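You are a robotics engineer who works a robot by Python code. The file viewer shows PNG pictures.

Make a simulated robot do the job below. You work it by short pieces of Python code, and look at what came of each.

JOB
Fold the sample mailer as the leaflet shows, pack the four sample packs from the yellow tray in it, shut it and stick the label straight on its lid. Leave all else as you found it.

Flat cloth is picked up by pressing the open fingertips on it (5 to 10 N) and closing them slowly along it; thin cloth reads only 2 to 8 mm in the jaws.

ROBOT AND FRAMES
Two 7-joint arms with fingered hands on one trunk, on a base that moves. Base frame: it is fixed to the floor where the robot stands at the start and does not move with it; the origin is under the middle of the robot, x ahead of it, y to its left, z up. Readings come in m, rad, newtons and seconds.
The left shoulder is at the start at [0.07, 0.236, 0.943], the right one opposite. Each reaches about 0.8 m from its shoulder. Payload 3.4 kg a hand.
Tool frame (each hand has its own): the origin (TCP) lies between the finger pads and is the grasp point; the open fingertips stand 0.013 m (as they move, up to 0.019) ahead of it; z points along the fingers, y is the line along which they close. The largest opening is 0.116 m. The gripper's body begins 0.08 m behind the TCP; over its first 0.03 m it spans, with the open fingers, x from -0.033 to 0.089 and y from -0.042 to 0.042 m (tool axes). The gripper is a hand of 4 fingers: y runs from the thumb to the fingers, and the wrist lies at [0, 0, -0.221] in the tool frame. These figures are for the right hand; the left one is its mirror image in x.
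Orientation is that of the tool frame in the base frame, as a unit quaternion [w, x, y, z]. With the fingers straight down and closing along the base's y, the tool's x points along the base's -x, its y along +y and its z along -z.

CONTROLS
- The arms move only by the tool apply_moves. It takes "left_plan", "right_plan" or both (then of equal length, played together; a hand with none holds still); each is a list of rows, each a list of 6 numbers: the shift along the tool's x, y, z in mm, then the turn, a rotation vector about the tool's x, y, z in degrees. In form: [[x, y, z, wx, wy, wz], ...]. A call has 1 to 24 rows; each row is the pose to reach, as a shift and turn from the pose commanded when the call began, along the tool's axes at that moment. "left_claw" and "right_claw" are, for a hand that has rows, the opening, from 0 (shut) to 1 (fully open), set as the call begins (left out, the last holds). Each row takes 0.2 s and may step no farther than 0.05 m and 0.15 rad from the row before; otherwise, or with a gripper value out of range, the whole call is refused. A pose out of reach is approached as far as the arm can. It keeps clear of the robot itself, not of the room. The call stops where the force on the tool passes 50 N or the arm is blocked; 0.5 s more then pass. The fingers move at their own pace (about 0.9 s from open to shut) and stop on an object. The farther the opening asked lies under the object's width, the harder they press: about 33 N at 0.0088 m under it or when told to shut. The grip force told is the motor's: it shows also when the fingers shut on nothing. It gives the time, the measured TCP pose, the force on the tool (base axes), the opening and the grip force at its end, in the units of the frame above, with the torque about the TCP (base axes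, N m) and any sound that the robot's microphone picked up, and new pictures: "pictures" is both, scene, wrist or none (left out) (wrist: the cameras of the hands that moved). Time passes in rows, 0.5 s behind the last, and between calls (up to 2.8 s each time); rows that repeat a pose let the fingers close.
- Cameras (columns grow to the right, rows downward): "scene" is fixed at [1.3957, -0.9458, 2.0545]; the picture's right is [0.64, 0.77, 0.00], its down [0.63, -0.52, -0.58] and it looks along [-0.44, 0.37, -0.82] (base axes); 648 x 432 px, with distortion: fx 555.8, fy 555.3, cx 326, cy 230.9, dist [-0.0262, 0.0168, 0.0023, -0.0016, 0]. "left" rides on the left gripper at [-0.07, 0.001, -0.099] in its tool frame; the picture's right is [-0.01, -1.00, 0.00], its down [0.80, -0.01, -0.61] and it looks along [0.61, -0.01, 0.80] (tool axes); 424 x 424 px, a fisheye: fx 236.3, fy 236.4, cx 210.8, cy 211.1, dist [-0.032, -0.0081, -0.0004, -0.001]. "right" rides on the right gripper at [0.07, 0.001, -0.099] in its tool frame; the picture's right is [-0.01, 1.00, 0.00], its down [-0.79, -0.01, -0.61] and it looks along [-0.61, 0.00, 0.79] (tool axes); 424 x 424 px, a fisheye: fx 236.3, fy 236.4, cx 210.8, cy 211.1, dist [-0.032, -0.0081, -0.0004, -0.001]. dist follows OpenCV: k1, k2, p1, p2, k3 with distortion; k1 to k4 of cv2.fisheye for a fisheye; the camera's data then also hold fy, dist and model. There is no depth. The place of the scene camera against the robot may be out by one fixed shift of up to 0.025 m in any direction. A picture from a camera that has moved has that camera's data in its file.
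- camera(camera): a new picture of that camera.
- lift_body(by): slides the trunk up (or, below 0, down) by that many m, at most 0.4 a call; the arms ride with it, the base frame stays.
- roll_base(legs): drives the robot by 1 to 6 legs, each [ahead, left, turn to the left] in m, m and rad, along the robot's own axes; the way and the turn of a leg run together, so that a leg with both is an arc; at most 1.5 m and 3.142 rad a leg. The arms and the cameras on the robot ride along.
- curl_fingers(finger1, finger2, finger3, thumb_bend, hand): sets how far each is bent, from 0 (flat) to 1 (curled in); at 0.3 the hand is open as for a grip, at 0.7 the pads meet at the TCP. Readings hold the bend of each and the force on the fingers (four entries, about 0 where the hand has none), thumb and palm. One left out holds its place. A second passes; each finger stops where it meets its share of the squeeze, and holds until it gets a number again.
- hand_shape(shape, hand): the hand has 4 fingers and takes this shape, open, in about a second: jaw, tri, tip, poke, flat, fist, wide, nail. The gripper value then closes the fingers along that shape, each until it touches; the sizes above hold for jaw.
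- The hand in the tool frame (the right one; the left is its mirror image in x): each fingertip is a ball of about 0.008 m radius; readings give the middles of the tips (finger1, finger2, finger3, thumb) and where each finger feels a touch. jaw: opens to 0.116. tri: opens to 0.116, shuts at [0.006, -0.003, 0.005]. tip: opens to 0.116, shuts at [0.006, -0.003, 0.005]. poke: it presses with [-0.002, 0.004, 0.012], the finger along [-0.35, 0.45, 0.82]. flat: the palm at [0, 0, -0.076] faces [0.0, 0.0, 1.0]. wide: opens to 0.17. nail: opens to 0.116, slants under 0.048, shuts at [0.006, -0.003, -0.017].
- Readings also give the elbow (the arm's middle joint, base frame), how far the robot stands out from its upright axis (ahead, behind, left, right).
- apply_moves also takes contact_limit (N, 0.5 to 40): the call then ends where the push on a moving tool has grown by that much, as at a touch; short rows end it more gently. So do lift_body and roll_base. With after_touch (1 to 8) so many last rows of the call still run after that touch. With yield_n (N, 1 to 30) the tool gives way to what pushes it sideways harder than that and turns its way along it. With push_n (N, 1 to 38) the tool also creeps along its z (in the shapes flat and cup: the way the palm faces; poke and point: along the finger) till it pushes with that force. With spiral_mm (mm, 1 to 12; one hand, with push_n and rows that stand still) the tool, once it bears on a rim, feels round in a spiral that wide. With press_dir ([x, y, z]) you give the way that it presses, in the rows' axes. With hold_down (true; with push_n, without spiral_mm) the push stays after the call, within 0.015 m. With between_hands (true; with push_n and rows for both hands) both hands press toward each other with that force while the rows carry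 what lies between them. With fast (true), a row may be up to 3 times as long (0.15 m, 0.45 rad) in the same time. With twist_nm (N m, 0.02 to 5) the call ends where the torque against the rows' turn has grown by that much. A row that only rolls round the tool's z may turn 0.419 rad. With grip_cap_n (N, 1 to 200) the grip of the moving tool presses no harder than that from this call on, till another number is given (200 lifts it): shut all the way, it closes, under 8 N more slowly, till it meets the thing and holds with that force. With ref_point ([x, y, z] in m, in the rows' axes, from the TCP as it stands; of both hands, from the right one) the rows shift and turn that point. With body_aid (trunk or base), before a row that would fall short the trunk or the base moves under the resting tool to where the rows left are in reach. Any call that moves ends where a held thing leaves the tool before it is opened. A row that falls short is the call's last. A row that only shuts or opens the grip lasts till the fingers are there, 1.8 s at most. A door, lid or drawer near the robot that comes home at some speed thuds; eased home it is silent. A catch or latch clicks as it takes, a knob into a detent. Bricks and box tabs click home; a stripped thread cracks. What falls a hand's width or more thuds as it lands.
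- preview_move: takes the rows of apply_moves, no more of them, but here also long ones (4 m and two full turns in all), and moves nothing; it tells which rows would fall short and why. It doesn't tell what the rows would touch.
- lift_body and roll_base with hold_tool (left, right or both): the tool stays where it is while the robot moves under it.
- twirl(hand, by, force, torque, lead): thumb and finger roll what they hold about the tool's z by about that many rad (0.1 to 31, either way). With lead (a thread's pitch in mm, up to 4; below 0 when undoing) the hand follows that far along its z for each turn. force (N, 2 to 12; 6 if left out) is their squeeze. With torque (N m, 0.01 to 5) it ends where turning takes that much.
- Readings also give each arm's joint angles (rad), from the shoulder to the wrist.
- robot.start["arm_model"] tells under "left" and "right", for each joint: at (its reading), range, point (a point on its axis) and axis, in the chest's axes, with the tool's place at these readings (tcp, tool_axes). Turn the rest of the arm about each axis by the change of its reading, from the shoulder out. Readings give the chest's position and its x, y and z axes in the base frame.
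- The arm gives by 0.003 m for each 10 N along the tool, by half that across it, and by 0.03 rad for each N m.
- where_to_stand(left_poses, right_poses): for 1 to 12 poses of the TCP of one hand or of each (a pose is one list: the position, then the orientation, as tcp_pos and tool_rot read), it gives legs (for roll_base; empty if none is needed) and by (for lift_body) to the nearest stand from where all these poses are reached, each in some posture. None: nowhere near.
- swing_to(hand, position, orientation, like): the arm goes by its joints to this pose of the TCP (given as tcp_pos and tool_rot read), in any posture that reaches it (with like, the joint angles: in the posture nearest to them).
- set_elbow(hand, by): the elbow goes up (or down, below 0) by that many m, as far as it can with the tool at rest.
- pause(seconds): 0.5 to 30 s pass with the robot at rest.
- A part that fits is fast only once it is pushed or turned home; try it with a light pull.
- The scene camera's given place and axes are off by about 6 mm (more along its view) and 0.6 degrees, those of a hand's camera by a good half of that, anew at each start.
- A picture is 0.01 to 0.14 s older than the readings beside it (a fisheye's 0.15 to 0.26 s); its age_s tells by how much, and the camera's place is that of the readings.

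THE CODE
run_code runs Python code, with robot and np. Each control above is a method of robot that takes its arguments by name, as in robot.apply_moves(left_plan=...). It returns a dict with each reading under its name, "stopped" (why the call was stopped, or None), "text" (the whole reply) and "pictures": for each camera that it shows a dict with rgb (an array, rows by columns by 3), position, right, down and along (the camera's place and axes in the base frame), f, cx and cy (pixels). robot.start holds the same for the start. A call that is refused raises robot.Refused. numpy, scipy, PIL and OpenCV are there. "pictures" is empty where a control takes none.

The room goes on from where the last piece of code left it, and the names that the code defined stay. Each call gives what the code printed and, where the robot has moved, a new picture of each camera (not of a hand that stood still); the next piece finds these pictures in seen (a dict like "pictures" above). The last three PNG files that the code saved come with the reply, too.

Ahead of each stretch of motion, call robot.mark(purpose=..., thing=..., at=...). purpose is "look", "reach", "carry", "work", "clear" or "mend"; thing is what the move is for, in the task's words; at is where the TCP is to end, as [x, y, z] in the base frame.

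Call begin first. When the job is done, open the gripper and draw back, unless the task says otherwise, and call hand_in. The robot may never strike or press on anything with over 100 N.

Request:
begin()

```text
The code runs in /workdir/runs/start0.
time: 0.0
left_tcp_pos: [0.5127, 0.1813, 0.9881]
left_tool_rot: [0.0, -0.001, 1.0, 0.001]
left_contact_force: [-0.5, -0.2, -0.3]
left_torque: [0.01, 0.01, -0.04]
left_gripper_width: 0.1158
left_grasp_force: 0.1
left_shape: jaw
left_bend: [0.3, 0.3, 0.3, 0.3]
left_finger forces: [0.0, 0.0, 0.0, 0.0, 0.1, 0.1]
left_fingertips: [[-0.0188, 0.0652, 0.0052], [0.0193, 0.0662, 0.0052], [0.0191, -0.0657, 0.0049], [-0.0194, -0.0664, 0.0053]]
left_joint angles: [2.098, 0.499, -1.538, 1.145, 1.897, -2.011, 2.299]
left_elbow: [0.2886, 0.3441, 1.0727]
right_tcp_pos: [0.4187, -0.2476, 0.9595]
right_tool_rot: [-0.001, 0.0, 1.0, 0.001]
right_contact_force: [0.6, -0.2, 0.3]
right_torque: [0.02, 0.0, 0.01]
right_gripper_width: 0.1158
right_grasp_force: 0.0
right_shape: jaw
right_bend: [0.3, 0.3, 0.3, 0.3]
right_finger forces: [0.0, 0.0, 0.0, 0.0, 0.1, 0.0]
right_fingertips: [[0.0188, 0.0661, 0.0051], [-0.0193, 0.0656, 0.0047], [-0.0191, -0.0664, 0.0053], [0.0181, -0.066, 0.0044]]
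right_joint angles: [2.122, 0.941, -1.504, 1.721, 2.0, -2.011, -0.682]
right_elbow: [0.2258, -0.4415, 1.044]
trunk travel left (down, up): [-0.45, 0.49]
robot x, y, heading: [0.0015, 0.0015, 0.005]
stands out: [0.608, 0.263, 0.407, 0.507]
chest position: [0.003, -0.0005, 0.9432]
chest axes: [[1.0, 0.0, -0.0028], [0.0, 1.0, 0.0004], [0.0028, -0.0004, 1.0]]
at 0 s; pictures: scene, right, left
```

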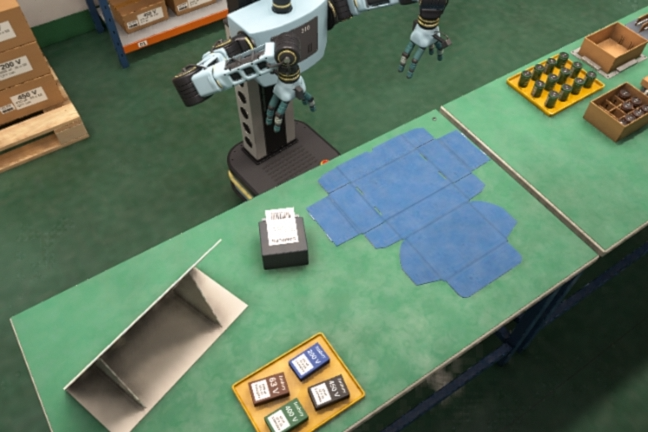

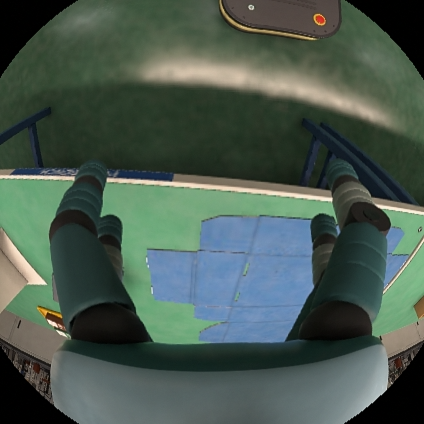

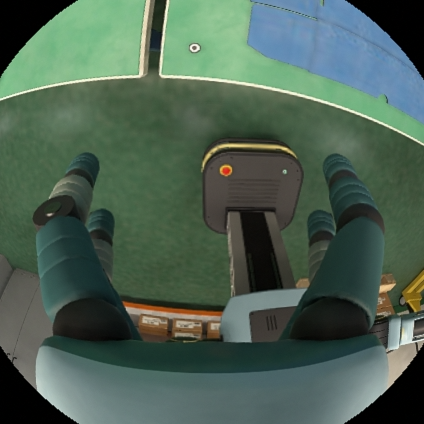

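```python
from PIL import Image
import cv2, json
print(robot.start.keys())
P=robot.start['pictures']
for k,v in P.items():
    print(k,{a:(b if a!='rgb' else b.shape) for a,b in v.items()})
def save(img,name,box=None,s=3):
    im=Image.fromarray(img)
    if box: im=im.crop(box)
    im=im.resize((int(im.width*s),int(im.height*s)),Image.LANCZOS)
    im.save(name)
save(P['scene']['rgb'],'a.png',(290,100,550,310),5)
save(P['scene']['rgb'],'b.png',(0,180,400,432),3)
save(P['right']['rgb'],'c.png',None,3)
print(robot.start['arm_model'])
print([x for x in dir(robot) if not x.startswith('_')])
```

```text
dict_keys(['stopped', 'text', 'time', 'left_tcp_pos', 'left_tool_rot', 'left_contact_force', 'left_torque', 'left_gripper_width', 'left_grasp_force', 'left_shape', 'left_bend', 'left_finger forces', 'left_fingertips', 'left_joint angles', 'left_elbow', 'right_tcp_pos', 'right_tool_rot', 'right_contact_force', 'right_torque', 'right_gripper_width', 'right_grasp_force', 'right_shape', 'right_bend', 'right_finger forces', 'right_fingertips', 'right_joint angles', 'right_elbow', 'trunk travel left (down, up)', 'robot x, y, heading', 'stands out', 'chest position', 'chest axes', 'pictures', 'arm_model'])
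scene {'position': array([ 1.3957, -0.9458,  2.0545]), 'right': array([0.6383, 0.7698, 0.    ]), 'down': array([ 0.6294, -0.522 , -0.5756]), 'along': array([-0.4431,  0.3675, -0.8177]), 'f': 555.8, 'cx': 326.0, 'cy': 230.9, 'fy': 555.3, 'dist': array([-0.0262,  0.0168,  0.0023, -0.0016,  0.    ]), 'model': 'radial', 'age_s': 0.119, 'rgb': (432, 648, 3)}
right {'position': array([ 0.3488, -0.2482,  1.0577]), 'right': array([9.e-03, 1.e+00, 3.e-04]), 'down': array([ 0.7947, -0.0074,  0.6069]), 'along': array([ 0.6069, -0.0053, -0.7947]), 'f': 236.3, 'cx': 210.8, 'cy': 211.1, 'fy': 236.4, 'dist': array([-0.032 , -0.0081, -0.0004, -0.001 ]), 'model': 'fisheye', 'age_s': 0.247, 'rgb': (424, 424, 3)}
left {'position': array([0.584 , 0.1821, 1.0868]), 'right': array([ 0.0084, -1.    ,  0.0012]), 'down': array([-0.7929, -0.0059,  0.6093]), 'along': array([-0.6093, -0.0061, -0.7929]), 'f': 236.3, 'cx': 210.8, 'cy': 211.1, 'fy': 236.4, 'dist': array([-0.032 , -0.0081, -0.0004, -0.001 ]), 'model': 'fisheye', 'age_s': 0.199, 'rgb': (424, 424, 3)}
{'left': {'at': [2.09823, 0.49847, -1.53851, 1.14494, 1.89787, -2.01079, 2.2986], 'range': [[-1.15192, 2.96706], [-0.40143, 2.56563], [-2.56563, 2.56563], [0.03491, 2.51327], [-2.86234, 2.86234], [-2.00713, 2.00713], [-3.00197, 3.00197]], 'point': [[0.0673, 0.1696, 0.0002], [0.0673, 0.2365, 0.0002], [0.1295, 0.2757, 0.0366], [0.2859, 0.3421, 0.1294], [0.3664, 0.3066, 0.1795], [0.5054, 0.1824, 0.2681], [0.5057, 0.1824, 0.2131]], 'axis': [[0.0, -1.0, 0.0004], [-0.5058, 0.0003, 0.8627], [-0.7577, -0.4783, -0.444], [0.5189, -0.0287, -0.8544], [-0.6736, 0.6017, -0.4293], [-0.6652, -0.7467, -0.0028], [-0.0046, 0.0004, 1.0]], 'slides': [False, False, False, False, False, False, False], 'tcp': [0.5064, 0.1823, 0.0466], 'tool_axes': [[-1.0, -0.0001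, -0.0046], [-0.0001, 1.0, -0.0004], [0.0046, -0.0004, -1.0]]}, 'right': {'at': [2.12284, 0.94161, -1.505, 1.72159, 1.99962, -2.01114, -0.68312], 'range': [[-1.15192, 2.96706], [-0.40143, 2.56563], [-2.56563, 2.56563], [0.03491, 2.51327], [-2.86234, 2.86234], [-2.00713, 2.00713], [-3.00197, 3.00197]], 'point': [[0.0673, -0.1688, 0.0003], [0.0673, -0.2357, 0.0004], [0.1084, -0.302, 0.0258], [0.2228, -0.44, 0.0991], [0.295, -0.3922, 0.1516], [0.4123, -0.2472, 0.24], [0.4126, -0.2473, 0.185]], 'axis': [[0.0, -1.0, 0.0004], [0.5269, -0.0003, -0.8499], [0.5002, -0.8084, 0.3104], [-0.5709, -0.0384, 0.8201], [0.5685, 0.7022, 0.4287], [0.7761, -0.6307, 0.0038], [0.0046, -0.0003, -1.0]], 'slides': [False, False, False, False, False, False, False], 'tcp': [0.4133, -0.2473, 0.0186], 'tool_axes': [[-1.0, -0.0008, -0.0046], [-0.0008, 1.0, -0.0003], [0.0046, -0.0003, -1.0]]}}
['Refused', 'start']
at 0 s; pictures: a.png, b.png, c.png
```

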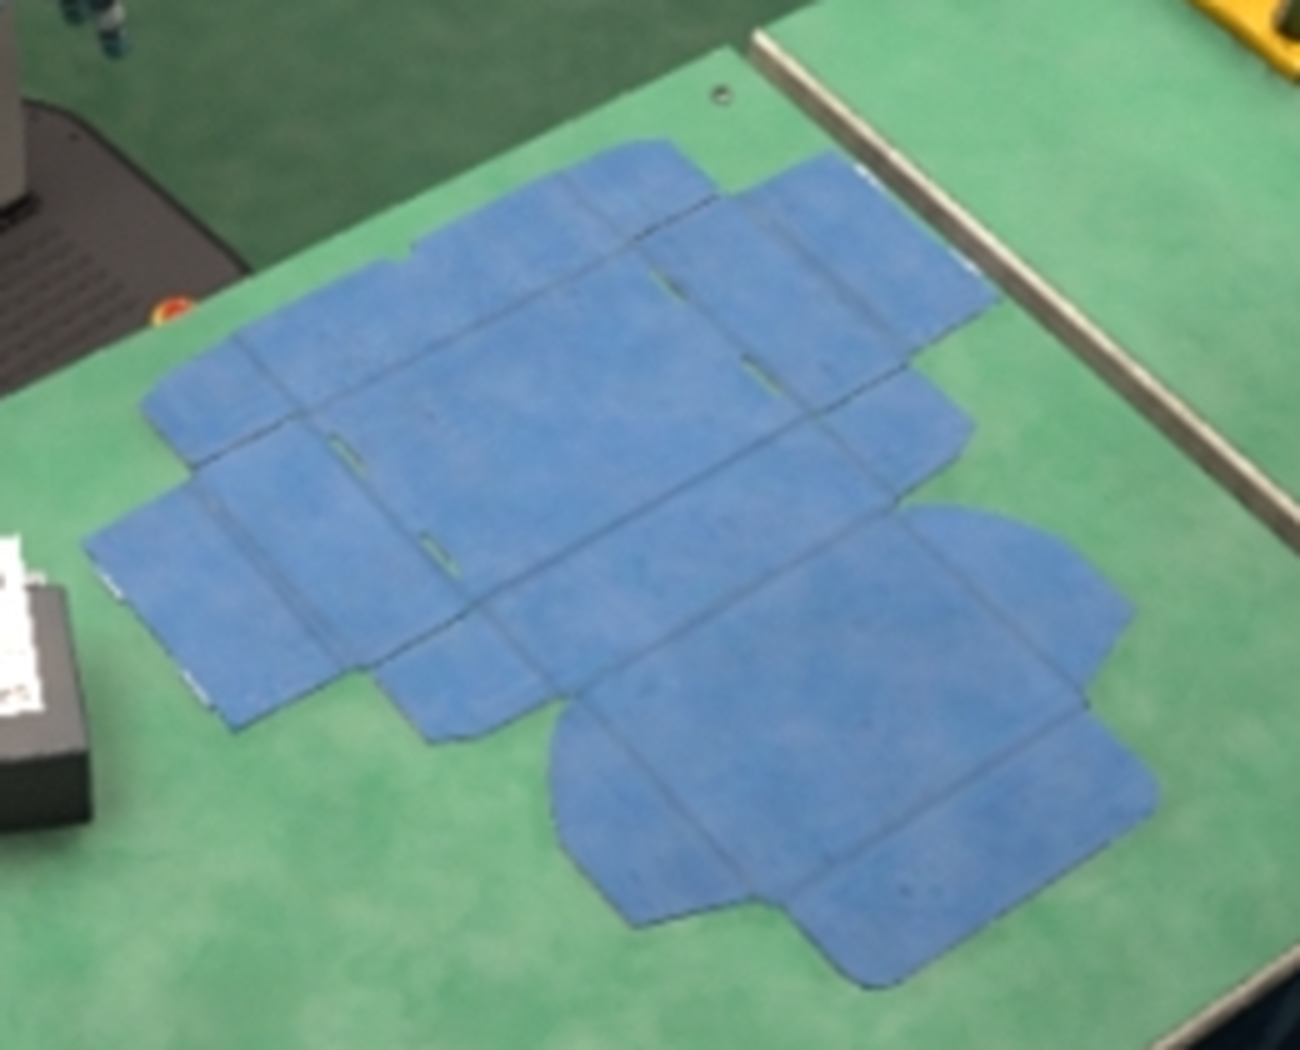

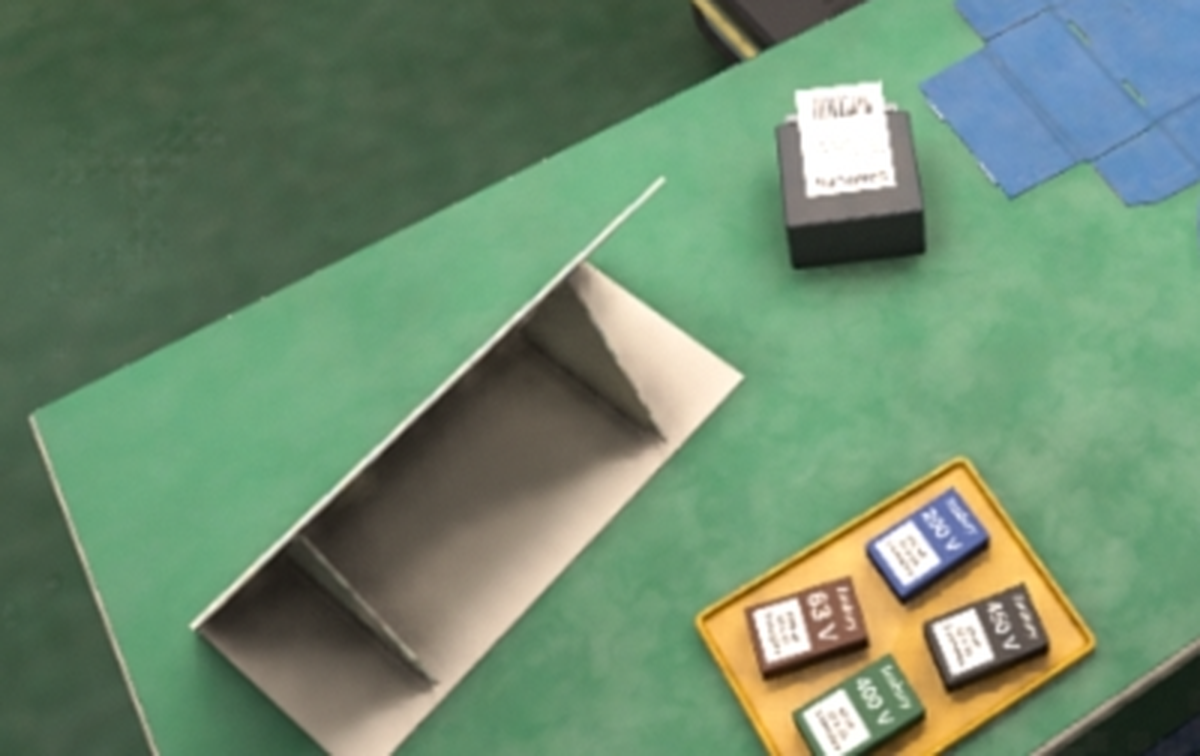

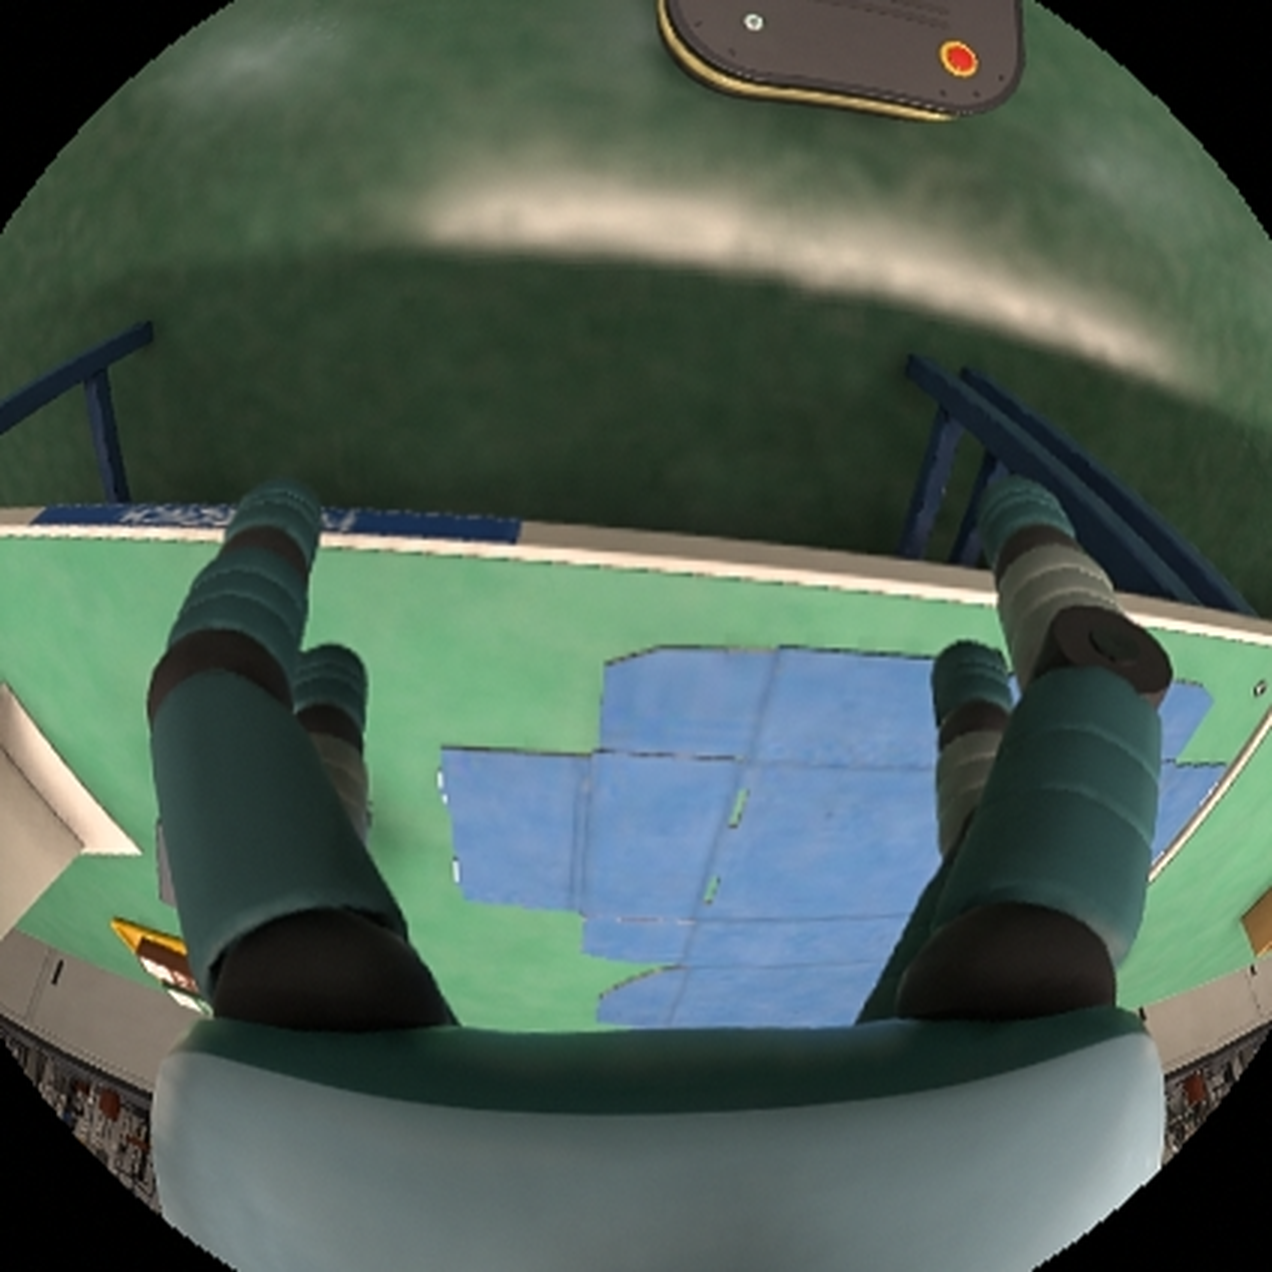

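```python
from scipy.spatial.transform import Rotation as Rot
from scipy.optimize import least_squares
def camR(c): return np.array([c['right'],c['down'],c['along']],float)
def proj(c,X):
    X=np.asarray(X,float); sh=X.shape[:-1]; X=X.reshape(-1,3)
    p=(X-np.array(c['position']))@camR(c).T
    d=c['dist']
    if c['model']=='fisheye':
        r=np.hypot(p[:,0],p[:,1]); th=np.arctan2(r,p[:,2])
        thd=th*(1+d[0]*th**2+d[1]*th**4+d[2]*th**6+d[3]*th**8)
        thd=np.where(th>1.5,10,thd)
        x=p[:,0]/np.maximum(r,1e-9)*thd; y=p[:,1]/np.maximum(r,1e-9)*thd
    else:
        a=p[:,0]/p[:,2]; b=p[:,1]/p[:,2]; r2=a*a+b*b
        k=1+d[0]*r2+d[1]*r2**2+d[4]*r2**3
        x=a*k+2*d[2]*a*b+d[3]*(r2+2*a*a); y=b*k+d[2]*(r2+2*b*b)+2*d[3]*a*b
    return np.stack([c['f']*x+c['cx'],c['fy']*y+c['cy']],-1).reshape(sh+(2,))
def ray(c,uv):
    K=np.array([[c['f'],0,c['cx']],[0,c['fy'],c['cy']],[0,0,1]])
    if c['model']=='fisheye':
        x=(uv[0]-c['cx'])/c['f']; y=(uv[1]-c['cy'])/c['fy']; thd=np.hypot(x,y); d=c['dist']; th=thd
        for i in range(30): th=thd/(1+d[0]*th**2+d[1]*th**4+d[2]*th**6+d[3]*th**8)
        v=np.array([x/max(thd,1e-9)*np.sin(th),y/max(thd,1e-9)*np.sin(th),np.cos(th)])
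    else:
        q=cv2.undistortPoints(np.array([[uv]],float),K,np.array(c['dist'],float))[0,0]
        v=np.array([q[0],q[1],1.]); v/=np.linalg.norm(v)
    return camR(c).T@v
def onz(c,uv,z):
    r=ray(c,uv); o=np.array(c['position']); return o+r*(z-o[2])/r[2]
def tri(obs):
    A=np.zeros((3,3)); b=np.zeros(3)
    for c,uv in obs:
        r=ray(c,uv); M=np.eye(3)-np.outer(r,r); A+=M; b+=M@np.array(c['position'])
    X=np.linalg.solve(A,b)
    return X,[np.round(proj(c,X)-np.array(uv),1) for c,uv in obs]
def px(u,v,box,s): return ((u+.5)/s-.5+box[0],(v+.5)/s-.5+box[1])
S0,R0,L0=P['scene'],P['right'],P['left']
A=lambda u,v:px(u,v,(290,100),5); C=lambda u,v:px(u,v,(0,0),3)
for a,c in [((82,541),(442,746)),((234,731),(462,901)),((139,406),(606,662)),((347,453),(738,807)),((441,555),(712,888)),((722,95),(1259,688))]:
    print(tri([(S0,A(*a)),(R0,C(*c))]))
print(tri([(S0,A(722,95)),(L0,(194.5,47.5))]), tri([(R0,C(1259,688)),(L0,(194.5,47.5))]))
save(L0['rgb'],'c.png',None,3)
```

```text
(array([ 0.61906952, -0.36381742,  0.79633447]), [array([ 3.3, -0.8]), array([-5.2, -2.5])])
(array([ 0.77535724, -0.38238802,  0.80124121]), [array([ 3.5, -1.3]), array([-4.3, -2. ])])
(array([ 0.5596065 , -0.27271787,  0.79562029]), [array([ 3.4, -1.4]), array([-6.8, -3.2])])
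(array([ 0.66460876, -0.20173371,  0.79988684]), [array([ 3.3, -2.5]), array([-6.3, -2.8])])
(array([ 0.75410176, -0.2098274 ,  0.79886408]), [array([ 3.3, -2.6]), array([-5.3, -2.4])])
(array([0.59063082, 0.18072613, 0.8045072 ]), [array([ 1.1, -3.4]), array([-4.1, -1.1])])
(array([0.59145922, 0.19530517, 0.78040676]), [array([3.2, 0.2]), array([5.2, 5.7])]) (array([0.59658297, 0.20092335, 0.80472763]), [array([-0.4,  0.6]), array([-0.7,  1.3])])
at 0 s; pictures: c.png
```

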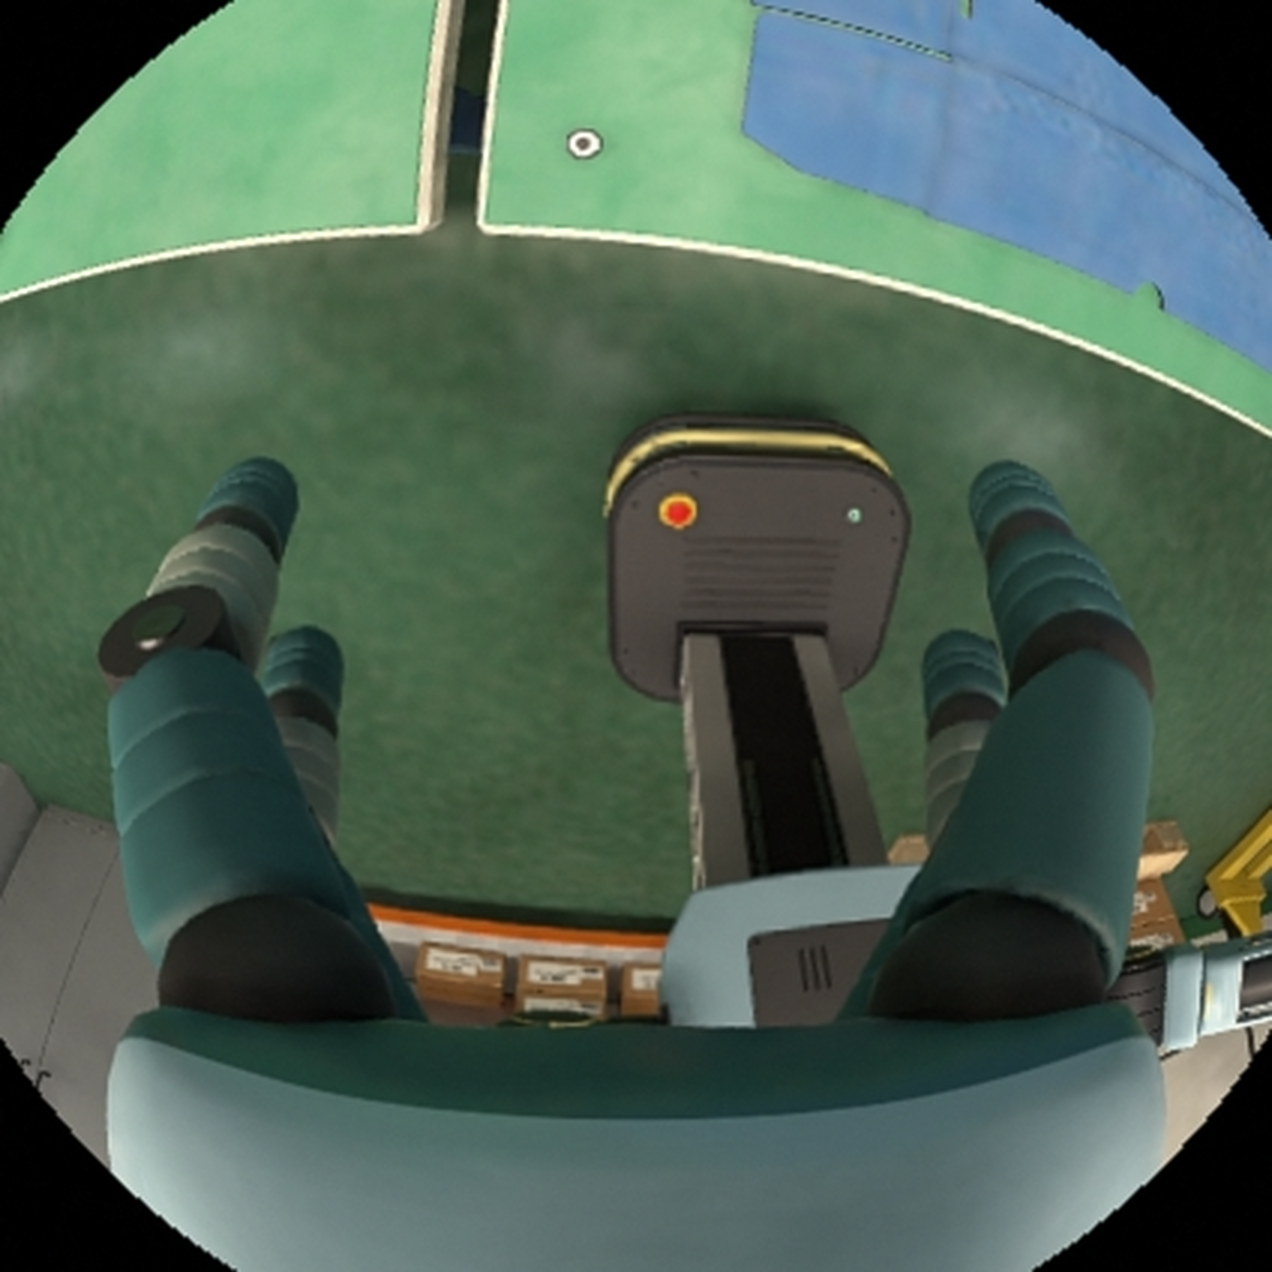

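```python
def topview(c,z,x0,x1,y0,y1,s,name=None,grid=0.05):
    # image up = +x, left = +y
    H=int((x1-x0)*s); W=int((y1-y0)*s)
    xs=x1-(np.arange(H)+.5)/s; ys=y1-(np.arange(W)+.5)/s
    X,Y=np.meshgrid(xs,ys,indexing='ij')
    uv=proj(c,np.stack([X,Y,np.full_like(X,z)],-1)).astype(np.float32)
    im=cv2.remap(c['rgb'],uv[...,0],uv[...,1],cv2.INTER_CUBIC)
    if grid:
        im=im.copy()
        for gx in np.arange(np.ceil(x0/grid)*grid,x1,grid):
            r=int((x1-gx)*s); cv2.putText(im,'%.2f'%gx,(0,r),0,0.4,(255,255,0),1)
            for gy in np.arange(np.ceil(y0/grid)*grid,y1,grid):
                cc=int((y1-gy)*s); cv2.drawMarker(im,(cc,r),(255,0,0),cv2.MARKER_CROSS,5,1)
        for gy in np.arange(np.ceil(y0/grid)*grid,y1,grid):
            cc=int((y1-gy)*s); cv2.putText(im,'%.2f'%gy,(cc-15,12),0,0.4,(255,255,0),1)
    if name: Image.fromarray(im).save(name)
    return im
topview(S0,0.80,0.45,1.25,-1.2,0.35,900,'a.png',0.1)
topview(R0,0.80,0.45,1.15,-0.5,0.3,1500,'b.png')
topview(S0,0.80,0.45,1.15,-0.5,0.3,1500,'c.png');
```

```text
at 0 s; pictures: a.png, b.png, c.png
```

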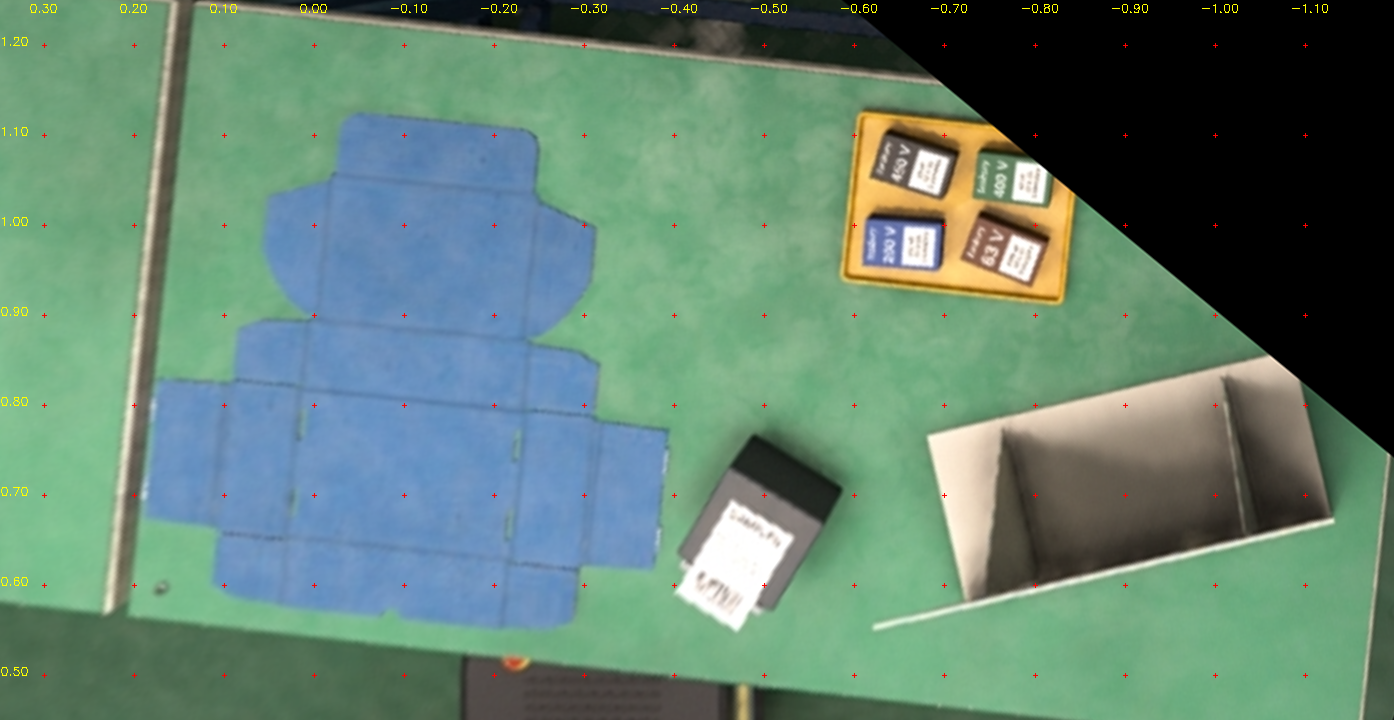

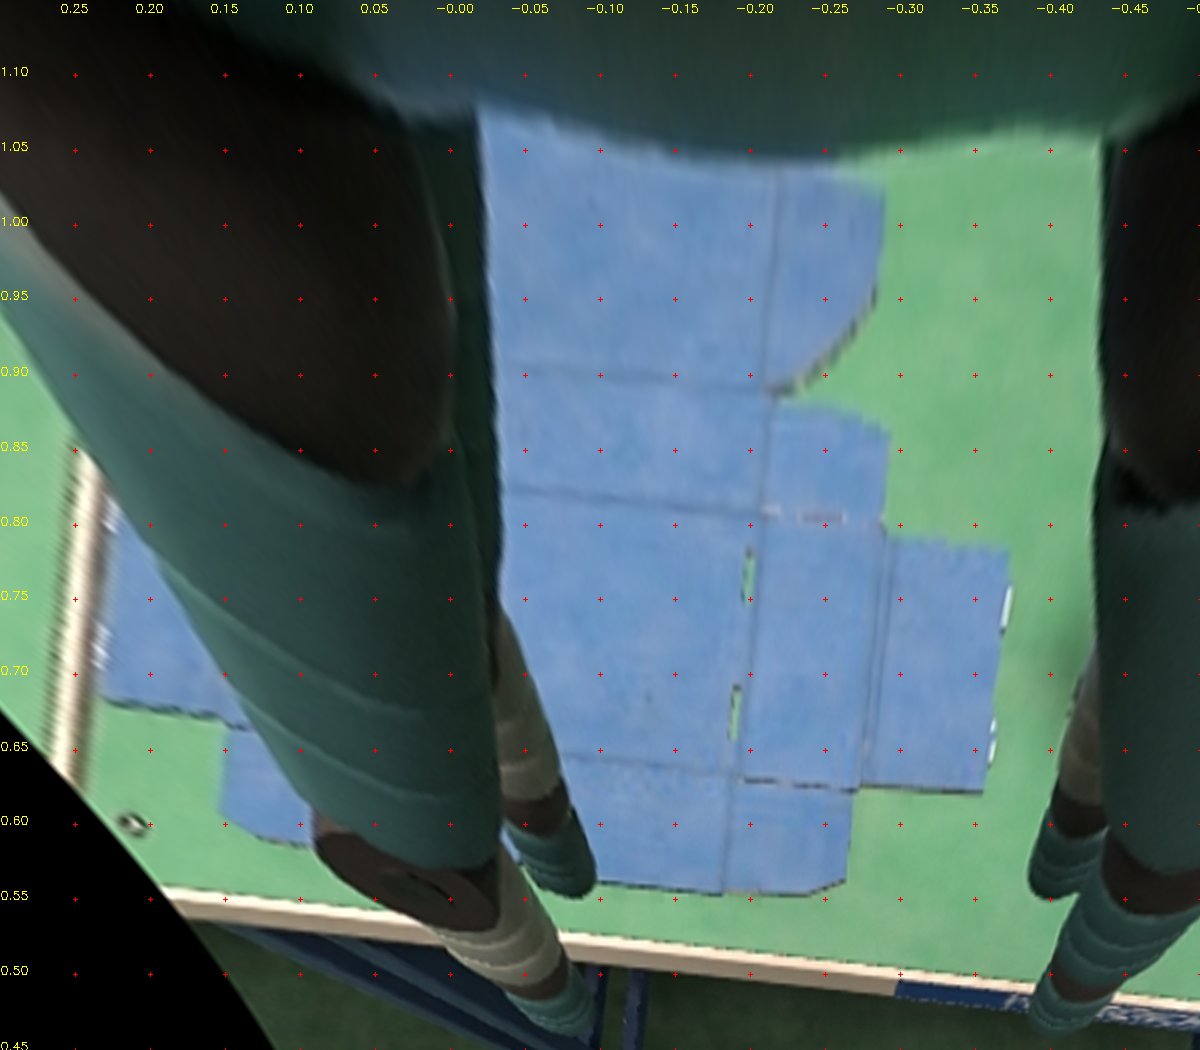

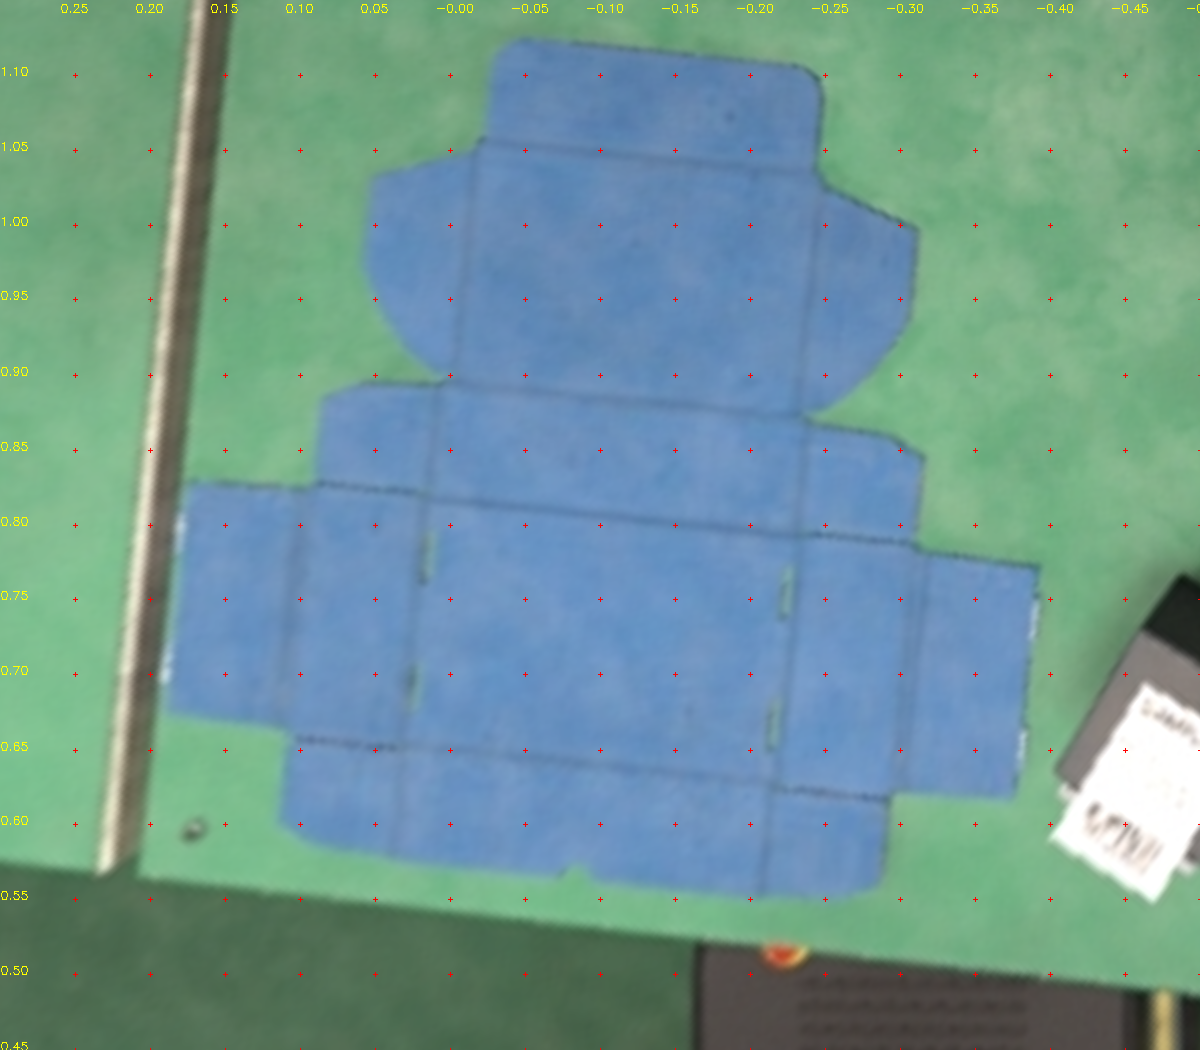

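```python
np.set_printoptions(precision=4,suppress=True,linewidth=160)
AM=robot.start['arm_model']
def q2R(q): return Rot.from_quat([q[1],q[2],q[3],q[0]]).as_matrix()
def R2q(R):
    q=Rot.from_matrix(R).as_quat(); return [float(q[3]),float(q[0]),float(q[1]),float(q[2])]
def rv(v): return Rot.from_rotvec(v).as_matrix()
def Rx(d): return rv([np.radians(d),0,0])
def Ry(d): return rv([0,np.radians(d),0])
def Rz(d): return rv([0,0,np.radians(d)])
def unit(v): v=np.array(v,float); return v/np.linalg.norm(v)
def axrot(a,t):
    x,y,z=a; c,s=np.cos(t),np.sin(t); C=1-c
    return np.array([[c+x*x*C,x*y*C-z*s,x*z*C+y*s],[y*x*C+z*s,c+y*y*C,y*z*C-x*s],[z*x*C-y*s,z*y*C+x*s,c+z*z*C]])
MD={h:dict(at=np.array(AM[h]['at']),pt=np.array(AM[h]['point']),ax=np.array([unit(a) for a in AM[h]['axis']]),tcp=np.array(AM[h]['tcp']),R=Rot.from_matrix(np.array(AM[h]['tool_axes']).T).as_matrix(),rng=np.array(AM[h]['range'])) for h in ('left','right')}
def fk(h,q):
    m=MD[h]; R=np.eye(3); t=np.zeros(3); pts=[]; axs=[]
    for i in range(7):
        pts.append(R@m['pt'][i]+t); axs.append(R@m['ax'][i])
        Ri=axrot(m['ax'][i],q[i]-m['at'][i]); ti=m['pt'][i]-Ri@m['pt'][i]
        t=R@ti+t; R=R@Ri
    return R@m['tcp']+t,R@m['R'],np.array(pts),np.array(axs)
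ST=dict(robot.start)
def chest(st=None):
    st=st or ST
    return np.array(st['chest position']),np.array(st['chest axes']).T
def pose(h,st=None):
    st=st or ST
    return np.array(st[h+'_tcp_pos']),q2R(st[h+'_tool_rot'])
def frame(z,x=None,y=None):
    z=unit(z)
    if x is not None:
        x=np.array(x,float); x=unit(x-z*(x@z)); y=np.cross(z,x)
    else:
        y=np.array(y,float); y=unit(y-z*(y@z)); x=np.cross(y,z)
    return np.array([x,y,z]).T
for h in ('left','right'):
    p,R,pts,_=fk(h,ST[h+'_joint angles']); cp,cR=chest(); print(cp+cR@p,pose(h)[0]); print(np.linalg.norm(pts[3]-pts[1]),np.linalg.norm(pts[5]-pts[3]))
    p,R,pts,axs=fk(h,np.zeros(7)); print(p,R,pts,axs,sep='\n')
# leaflet corners
B=lambda u,v:px(u,v,(0,180),3)
print(onz(S0,B(743,376),0.802),onz(S0,B(585,263),0.802),onz(S0,B(195,628),0.802),onz(S0,B(663,178),1.05),onz(S0,B(195,628),1.05))
print(tri([(S0,B(743,376)),(R0,C(140,853))]))
# look pose
n=unit([-0.976*np.cos(.52),-0.22*np.cos(.52),np.sin(.52)])
cen=np.array([0.70,-0.905,0.93])
camp=cen+n*0.30
f=unit([0.976,0.22,0]); zt=f*np.cos(.3)+np.array([0,0,-1])*np.sin(.3)
Rl=frame(zt,x=[0,0,1]); pl=camp-Rl@np.array([0.07,0,-0.099])
print(pl,R2q(Rl))
print(robot.where_to_stand(right_poses=[list(pl)+R2q(Rl)])['text'])
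```

```text
[0.5096 0.1821 0.9885] [0.5127 0.1813 0.9881]
0.2750090157405052 0.30483114921105386
[ 0.0694  0.2364 -0.7983]
[[-0.0001  1.      0.0027]
 [ 1.      0.0001 -0.0003]
 [-0.0003  0.0027 -1.    ]]
[[ 0.0673  0.1696  0.0002]
 [ 0.0673  0.2365  0.0002]
 [ 0.0675  0.2364 -0.0819]
 [ 0.0967  0.2364 -0.2733]
 [ 0.0683  0.2364 -0.3704]
 [ 0.0688  0.2363 -0.5768]
 [ 0.069   0.2363 -0.6318]]
[[ 0.     -1.      0.0004]
 [ 1.     -0.      0.0029]
 [-0.0028  0.0004  1.    ]
 [ 0.     -1.      0.0003]
 [-0.0027  0.0003  1.    ]
 [ 0.0001 -1.      0.0003]
 [-0.0027  0.0003  1.    ]]
[ 0.4164 -0.2475  0.9606] [ 0.4187 -0.2476  0.9595]
0.27506440119216147 0.3048522575393053
[ 0.0695 -0.236  -0.7982]
[[-0.0002  1.      0.0029]
 [ 1.      0.0002 -0.0004]
 [-0.0004  0.0029 -1.    ]]
[[ 0.0673 -0.1688  0.0003]
 [ 0.0674 -0.2357  0.0003]
 [ 0.0675 -0.2357 -0.0817]
 [ 0.0967 -0.2359 -0.2732]
 [ 0.0683 -0.2359 -0.3704]
 [ 0.0688 -0.2359 -0.5768]
 [ 0.069  -0.236  -0.6318]]
[[ 0.     -1.      0.0004]
 [-1.      0.     -0.0029]
 [ 0.0029 -0.0004 -1.    ]
 [ 0.     -1.      0.0004]
 [ 0.0029 -0.0004 -1.    ]
 [ 0.0001 -1.      0.0004]
 [ 0.0029 -0.0004 -1.    ]]
[ 0.7663 -0.6811  0.802 ] [ 0.5864 -0.7241  0.802 ] [ 0.6754 -1.1297  0.802 ] [ 0.7209 -0.6855  1.05  ] [ 0.818  -1.0933  1.05  ]
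(array([ 0.771 , -0.6766,  0.8019]), [array([2.6, 0.2]), array([-2.2, -0.9])])
[ 0.5181 -0.946   0.9829] [-0.06565593061504879, 0.799895514886379, 0.08903520986286459, 0.5898552326159378]
legs: [[0.0, -0.375, 0.0]]
by: 0.0
at 0 s; pictures: scene
```

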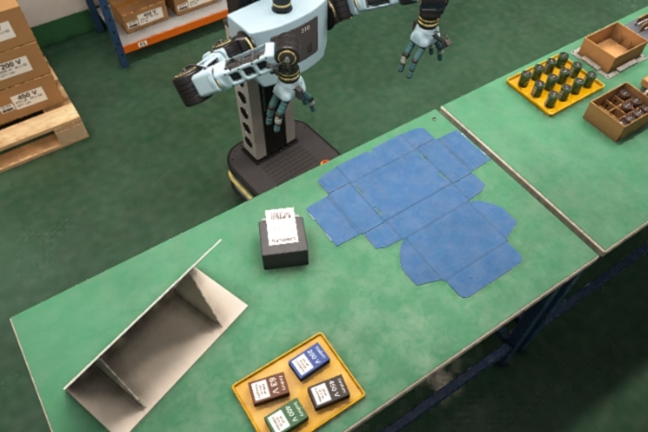

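```python
from scipy.spatial.transform import Slerp
CMD={h:pose(h) for h in ('left','right')}
LOG=[]
def upd(r,reset=()):
    global ST
    ST={**ST,**{k:v for k,v in r.items()}}
    for h in reset: CMD[h]=pose(h)
    return r
def brief(r=None,hands=('left','right')):
    r=r or ST
    print('t=%.1f stopped=%s'%(r['time'],r['stopped']))
    for h in hands:
        p,R=pose(h,r)
        print(' ',h,p,'z',R[:,2].round(3),'x',R[:,0].round(3),'F',r[h+'_contact_force'],'w',r[h+'_gripper_width'],'g',r[h+'_grasp_force'],'ff',r[h+'_finger forces'],'err',((p-CMD[h][0])*1000).round(1))
    for l in r['text'].split('\n'):
        k=l.split(':')[0]
        if not (k.startswith('left_') or k.startswith('right_') or k in('time','trunk travel left (down, up)','robot x, y, heading','stands out','chest position','chest axes')): print('  >',l)
def ang(Ra,Rb): return np.linalg.norm(Rot.from_matrix(Ra.T@Rb).as_rotvec())
def interp(a,b,t): return (a[0]+(b[0]-a[0])*t, a[1]@rv(Rot.from_matrix(a[1].T@b[1]).as_rotvec()*t))
def dens(cur,wps,step=0.04,astep=0.13):
    """cur: dict h->pose; wps: dict h->list of poses (equal length)"""
    hs=list(wps); out={h:[] for h in hs}; prev={h:cur[h] for h in hs}
    for i in range(len(wps[hs[0]])):
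        st=step[i] if hasattr(step,'__len__') else step
        n=1
        for h in hs:
            b=wps[h][i]; b=(np.array(b[0],float),b[1])
            n=max(n,int(np.ceil(np.linalg.norm(b[0]-prev[h][0])/st-1e-6)),int(np.ceil(ang(prev[h][1],b[1])/astep-1e-6)))
        for h in hs:
            b=wps[h][i]; b=(np.array(b[0],float),b[1])
            out[h]+=[interp(prev[h],b,(k+1)/n) for k in range(n)]; prev[h]=b
    return out
def torows(c,ps):
    return [[float(x) for x in np.r_[c[1].T@(p-c[0])*1000,np.degrees(Rot.from_matrix(c[1].T@R).as_rotvec())]] for p,R in ps]
def go(left=None,right=None,step=0.04,astep=0.13,lc=None,rc=None,show=True,**kw):
    wps={h:w for h,w in (('left',left),('right',right)) if w is not None}
    d=dens(CMD,wps,step,astep); hs=list(d); N=len(d[hs[0]])
    nch=int(np.ceil(N/24)); bounds=np.linspace(0,N,nch+1).round().astype(int)
    for c in range(nch):
        a,b=bounds[c],bounds[c+1]; args=dict(kw)
        for h in hs: args[h+'_plan']=torows(CMD[h],d[h][a:b])
        if c==0:
            if lc is not None: args['left_claw']=float(lc)
            if rc is not None: args['right_claw']=float(rc)
        r=upd(robot.apply_moves(**args)); LOG.append(r)
        special=any(k in kw for k in('push_n','yield_n','body_aid'))
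        for h in hs:
            CMD[h]=pose(h) if (r['stopped'] or special) else d[h][b-1]
        if r['stopped']: break
    if show: brief(r,hs)
    return r
def prev(left=None,right=None):
    args={}
    for h,w in (('left',left),('right',right)):
        if w is not None: args[h+'_plan']=torows(CMD[h],[(np.array(p,float),R) for p,R in w])
    print(robot.preview_move(**args)['text'])
def mark(purpose,thing,at): robot.mark(purpose=purpose,thing=thing,at=[float(x) for x in at])
cen=np.array([0.70,-0.91,0.93]); camp=cen+n*0.34
a=np.radians(19); zt=f*np.cos(a)+np.array([0,0,-1])*np.sin(a)
Rl=frame(zt,x=[0,0,1]); pl=camp-Rl@np.array([0.07,0,-0.099])
print(pl,Rl)
mark('look','leaflet',pl)
r=upd(robot.roll_base(legs=[[-0.08,-0.50,0.0]]),('left','right')); brief(r); print(r['robot x, y, heading'])
prev(right=[(pl,Rl)])
```

```text
[ 0.4812 -0.9593  1.0005] [[ 0.3176  0.2199  0.9224]
 [ 0.0716 -0.9755  0.2079]
 [ 0.9455  0.     -0.3256]]
t=3.3 stopped=None
  left [ 0.4285 -0.3172  0.9876] z [-0.002  0.002 -1.   ] x [-1.     0.006  0.002] F [0.3, -0.1, 0.1] w 0.1158 g 0.0 ff [0.1, 0.0, 0.0, 0.0, 0.0, 0.1] err [0. 0. 0.]
  right [ 0.3335 -0.7439  0.9594] z [-0.002  0.002 -1.   ] x [-1.     0.004  0.002] F [-0.7, -0.4, 0.3] w 0.1158 g 0.0 ff [0.2, 0.0, 0.0, 0.1, 0.0, 0.0] err [0. 0. 0.]
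[-0.0838, -0.497, -0.012]
every row is in reach
right fingertips at the last pose, as now bent (base frame): [[0.505, -1.022, 1.018], [0.493, -1.025, 0.982], [0.464, -0.896, 0.982], [0.476, -0.894, 1.018]]
at 3 s; pictures: scene, right, left
```

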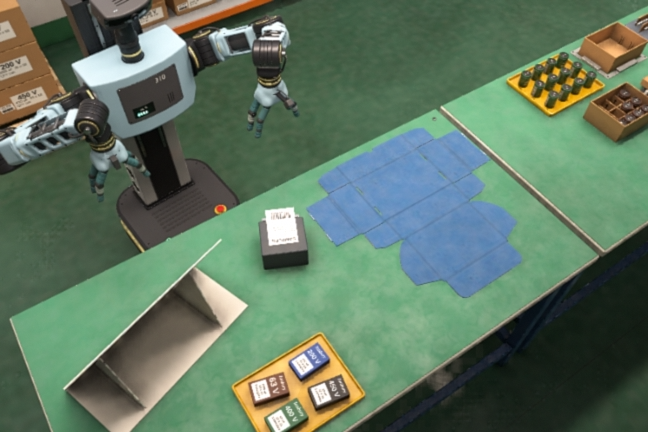

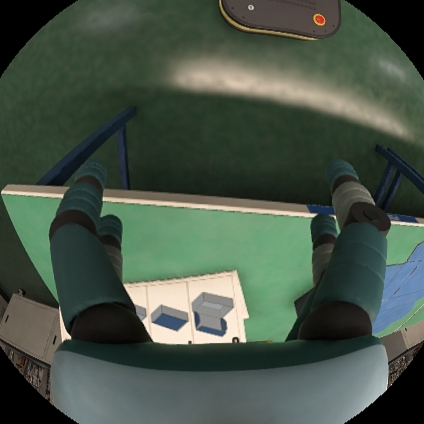

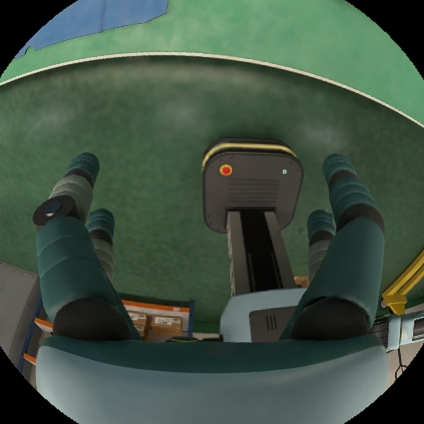

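```python
R1=seen['right']; L1=seen['left']
a=np.radians(40); zt=f*np.cos(a)+np.array([0,0,-1])*np.sin(a)
Rl=frame(zt,x=[0,0,-1]); camp=cen+n*0.33; pl=camp-Rl@np.array([0.07,0,-0.099]); print(pl)
mark('look','leaflet',pl)
r=go(right=[(pl,Rl)],pictures='wrist')
RL=r['pictures']['right']
def planeview(c,o,u,v,w,h,s,name=None):
    us=(np.arange(int(w*s))+.5)/s; vs=(np.arange(int(h*s))+.5)/s
    U,V=np.meshgrid(us,vs)
    X=np.array(o)+U[...,None]*np.array(u)+V[...,None]*np.array(v)
    uv=proj(c,X).astype(np.float32)
    im=cv2.remap(c['rgb'],uv[...,0],uv[...,1],cv2.INTER_LANCZOS4)
    if name: Image.fromarray(im).save(name)
    return im
ul=unit([0.089,-0.406,0]); vl=np.cross(ul,n); vl=vl if vl[2]<0 else -vl
planeview(RL,cen-ul*0.25-vl*0.19,ul,vl,0.5,0.38,3000,'a.png');
```

```text
[ 0.5385 -0.9464  1.0839]
t=6.2 stopped=None
  right [ 0.5371 -0.9462  1.0837] z [ 0.745  0.172 -0.644] x [-0.629 -0.139 -0.765] F [-0.8, -0.4, 0.2] w 0.1158 g 0.1 ff [0.0, 0.0, 0.1, 0.0, 0.0, 0.0] err [-1.4  0.2 -0.2]
  > right joints allow a turn about the tool's z of: [4.712, -1.222]
at 6 s; pictures: scene, right, a.png
```

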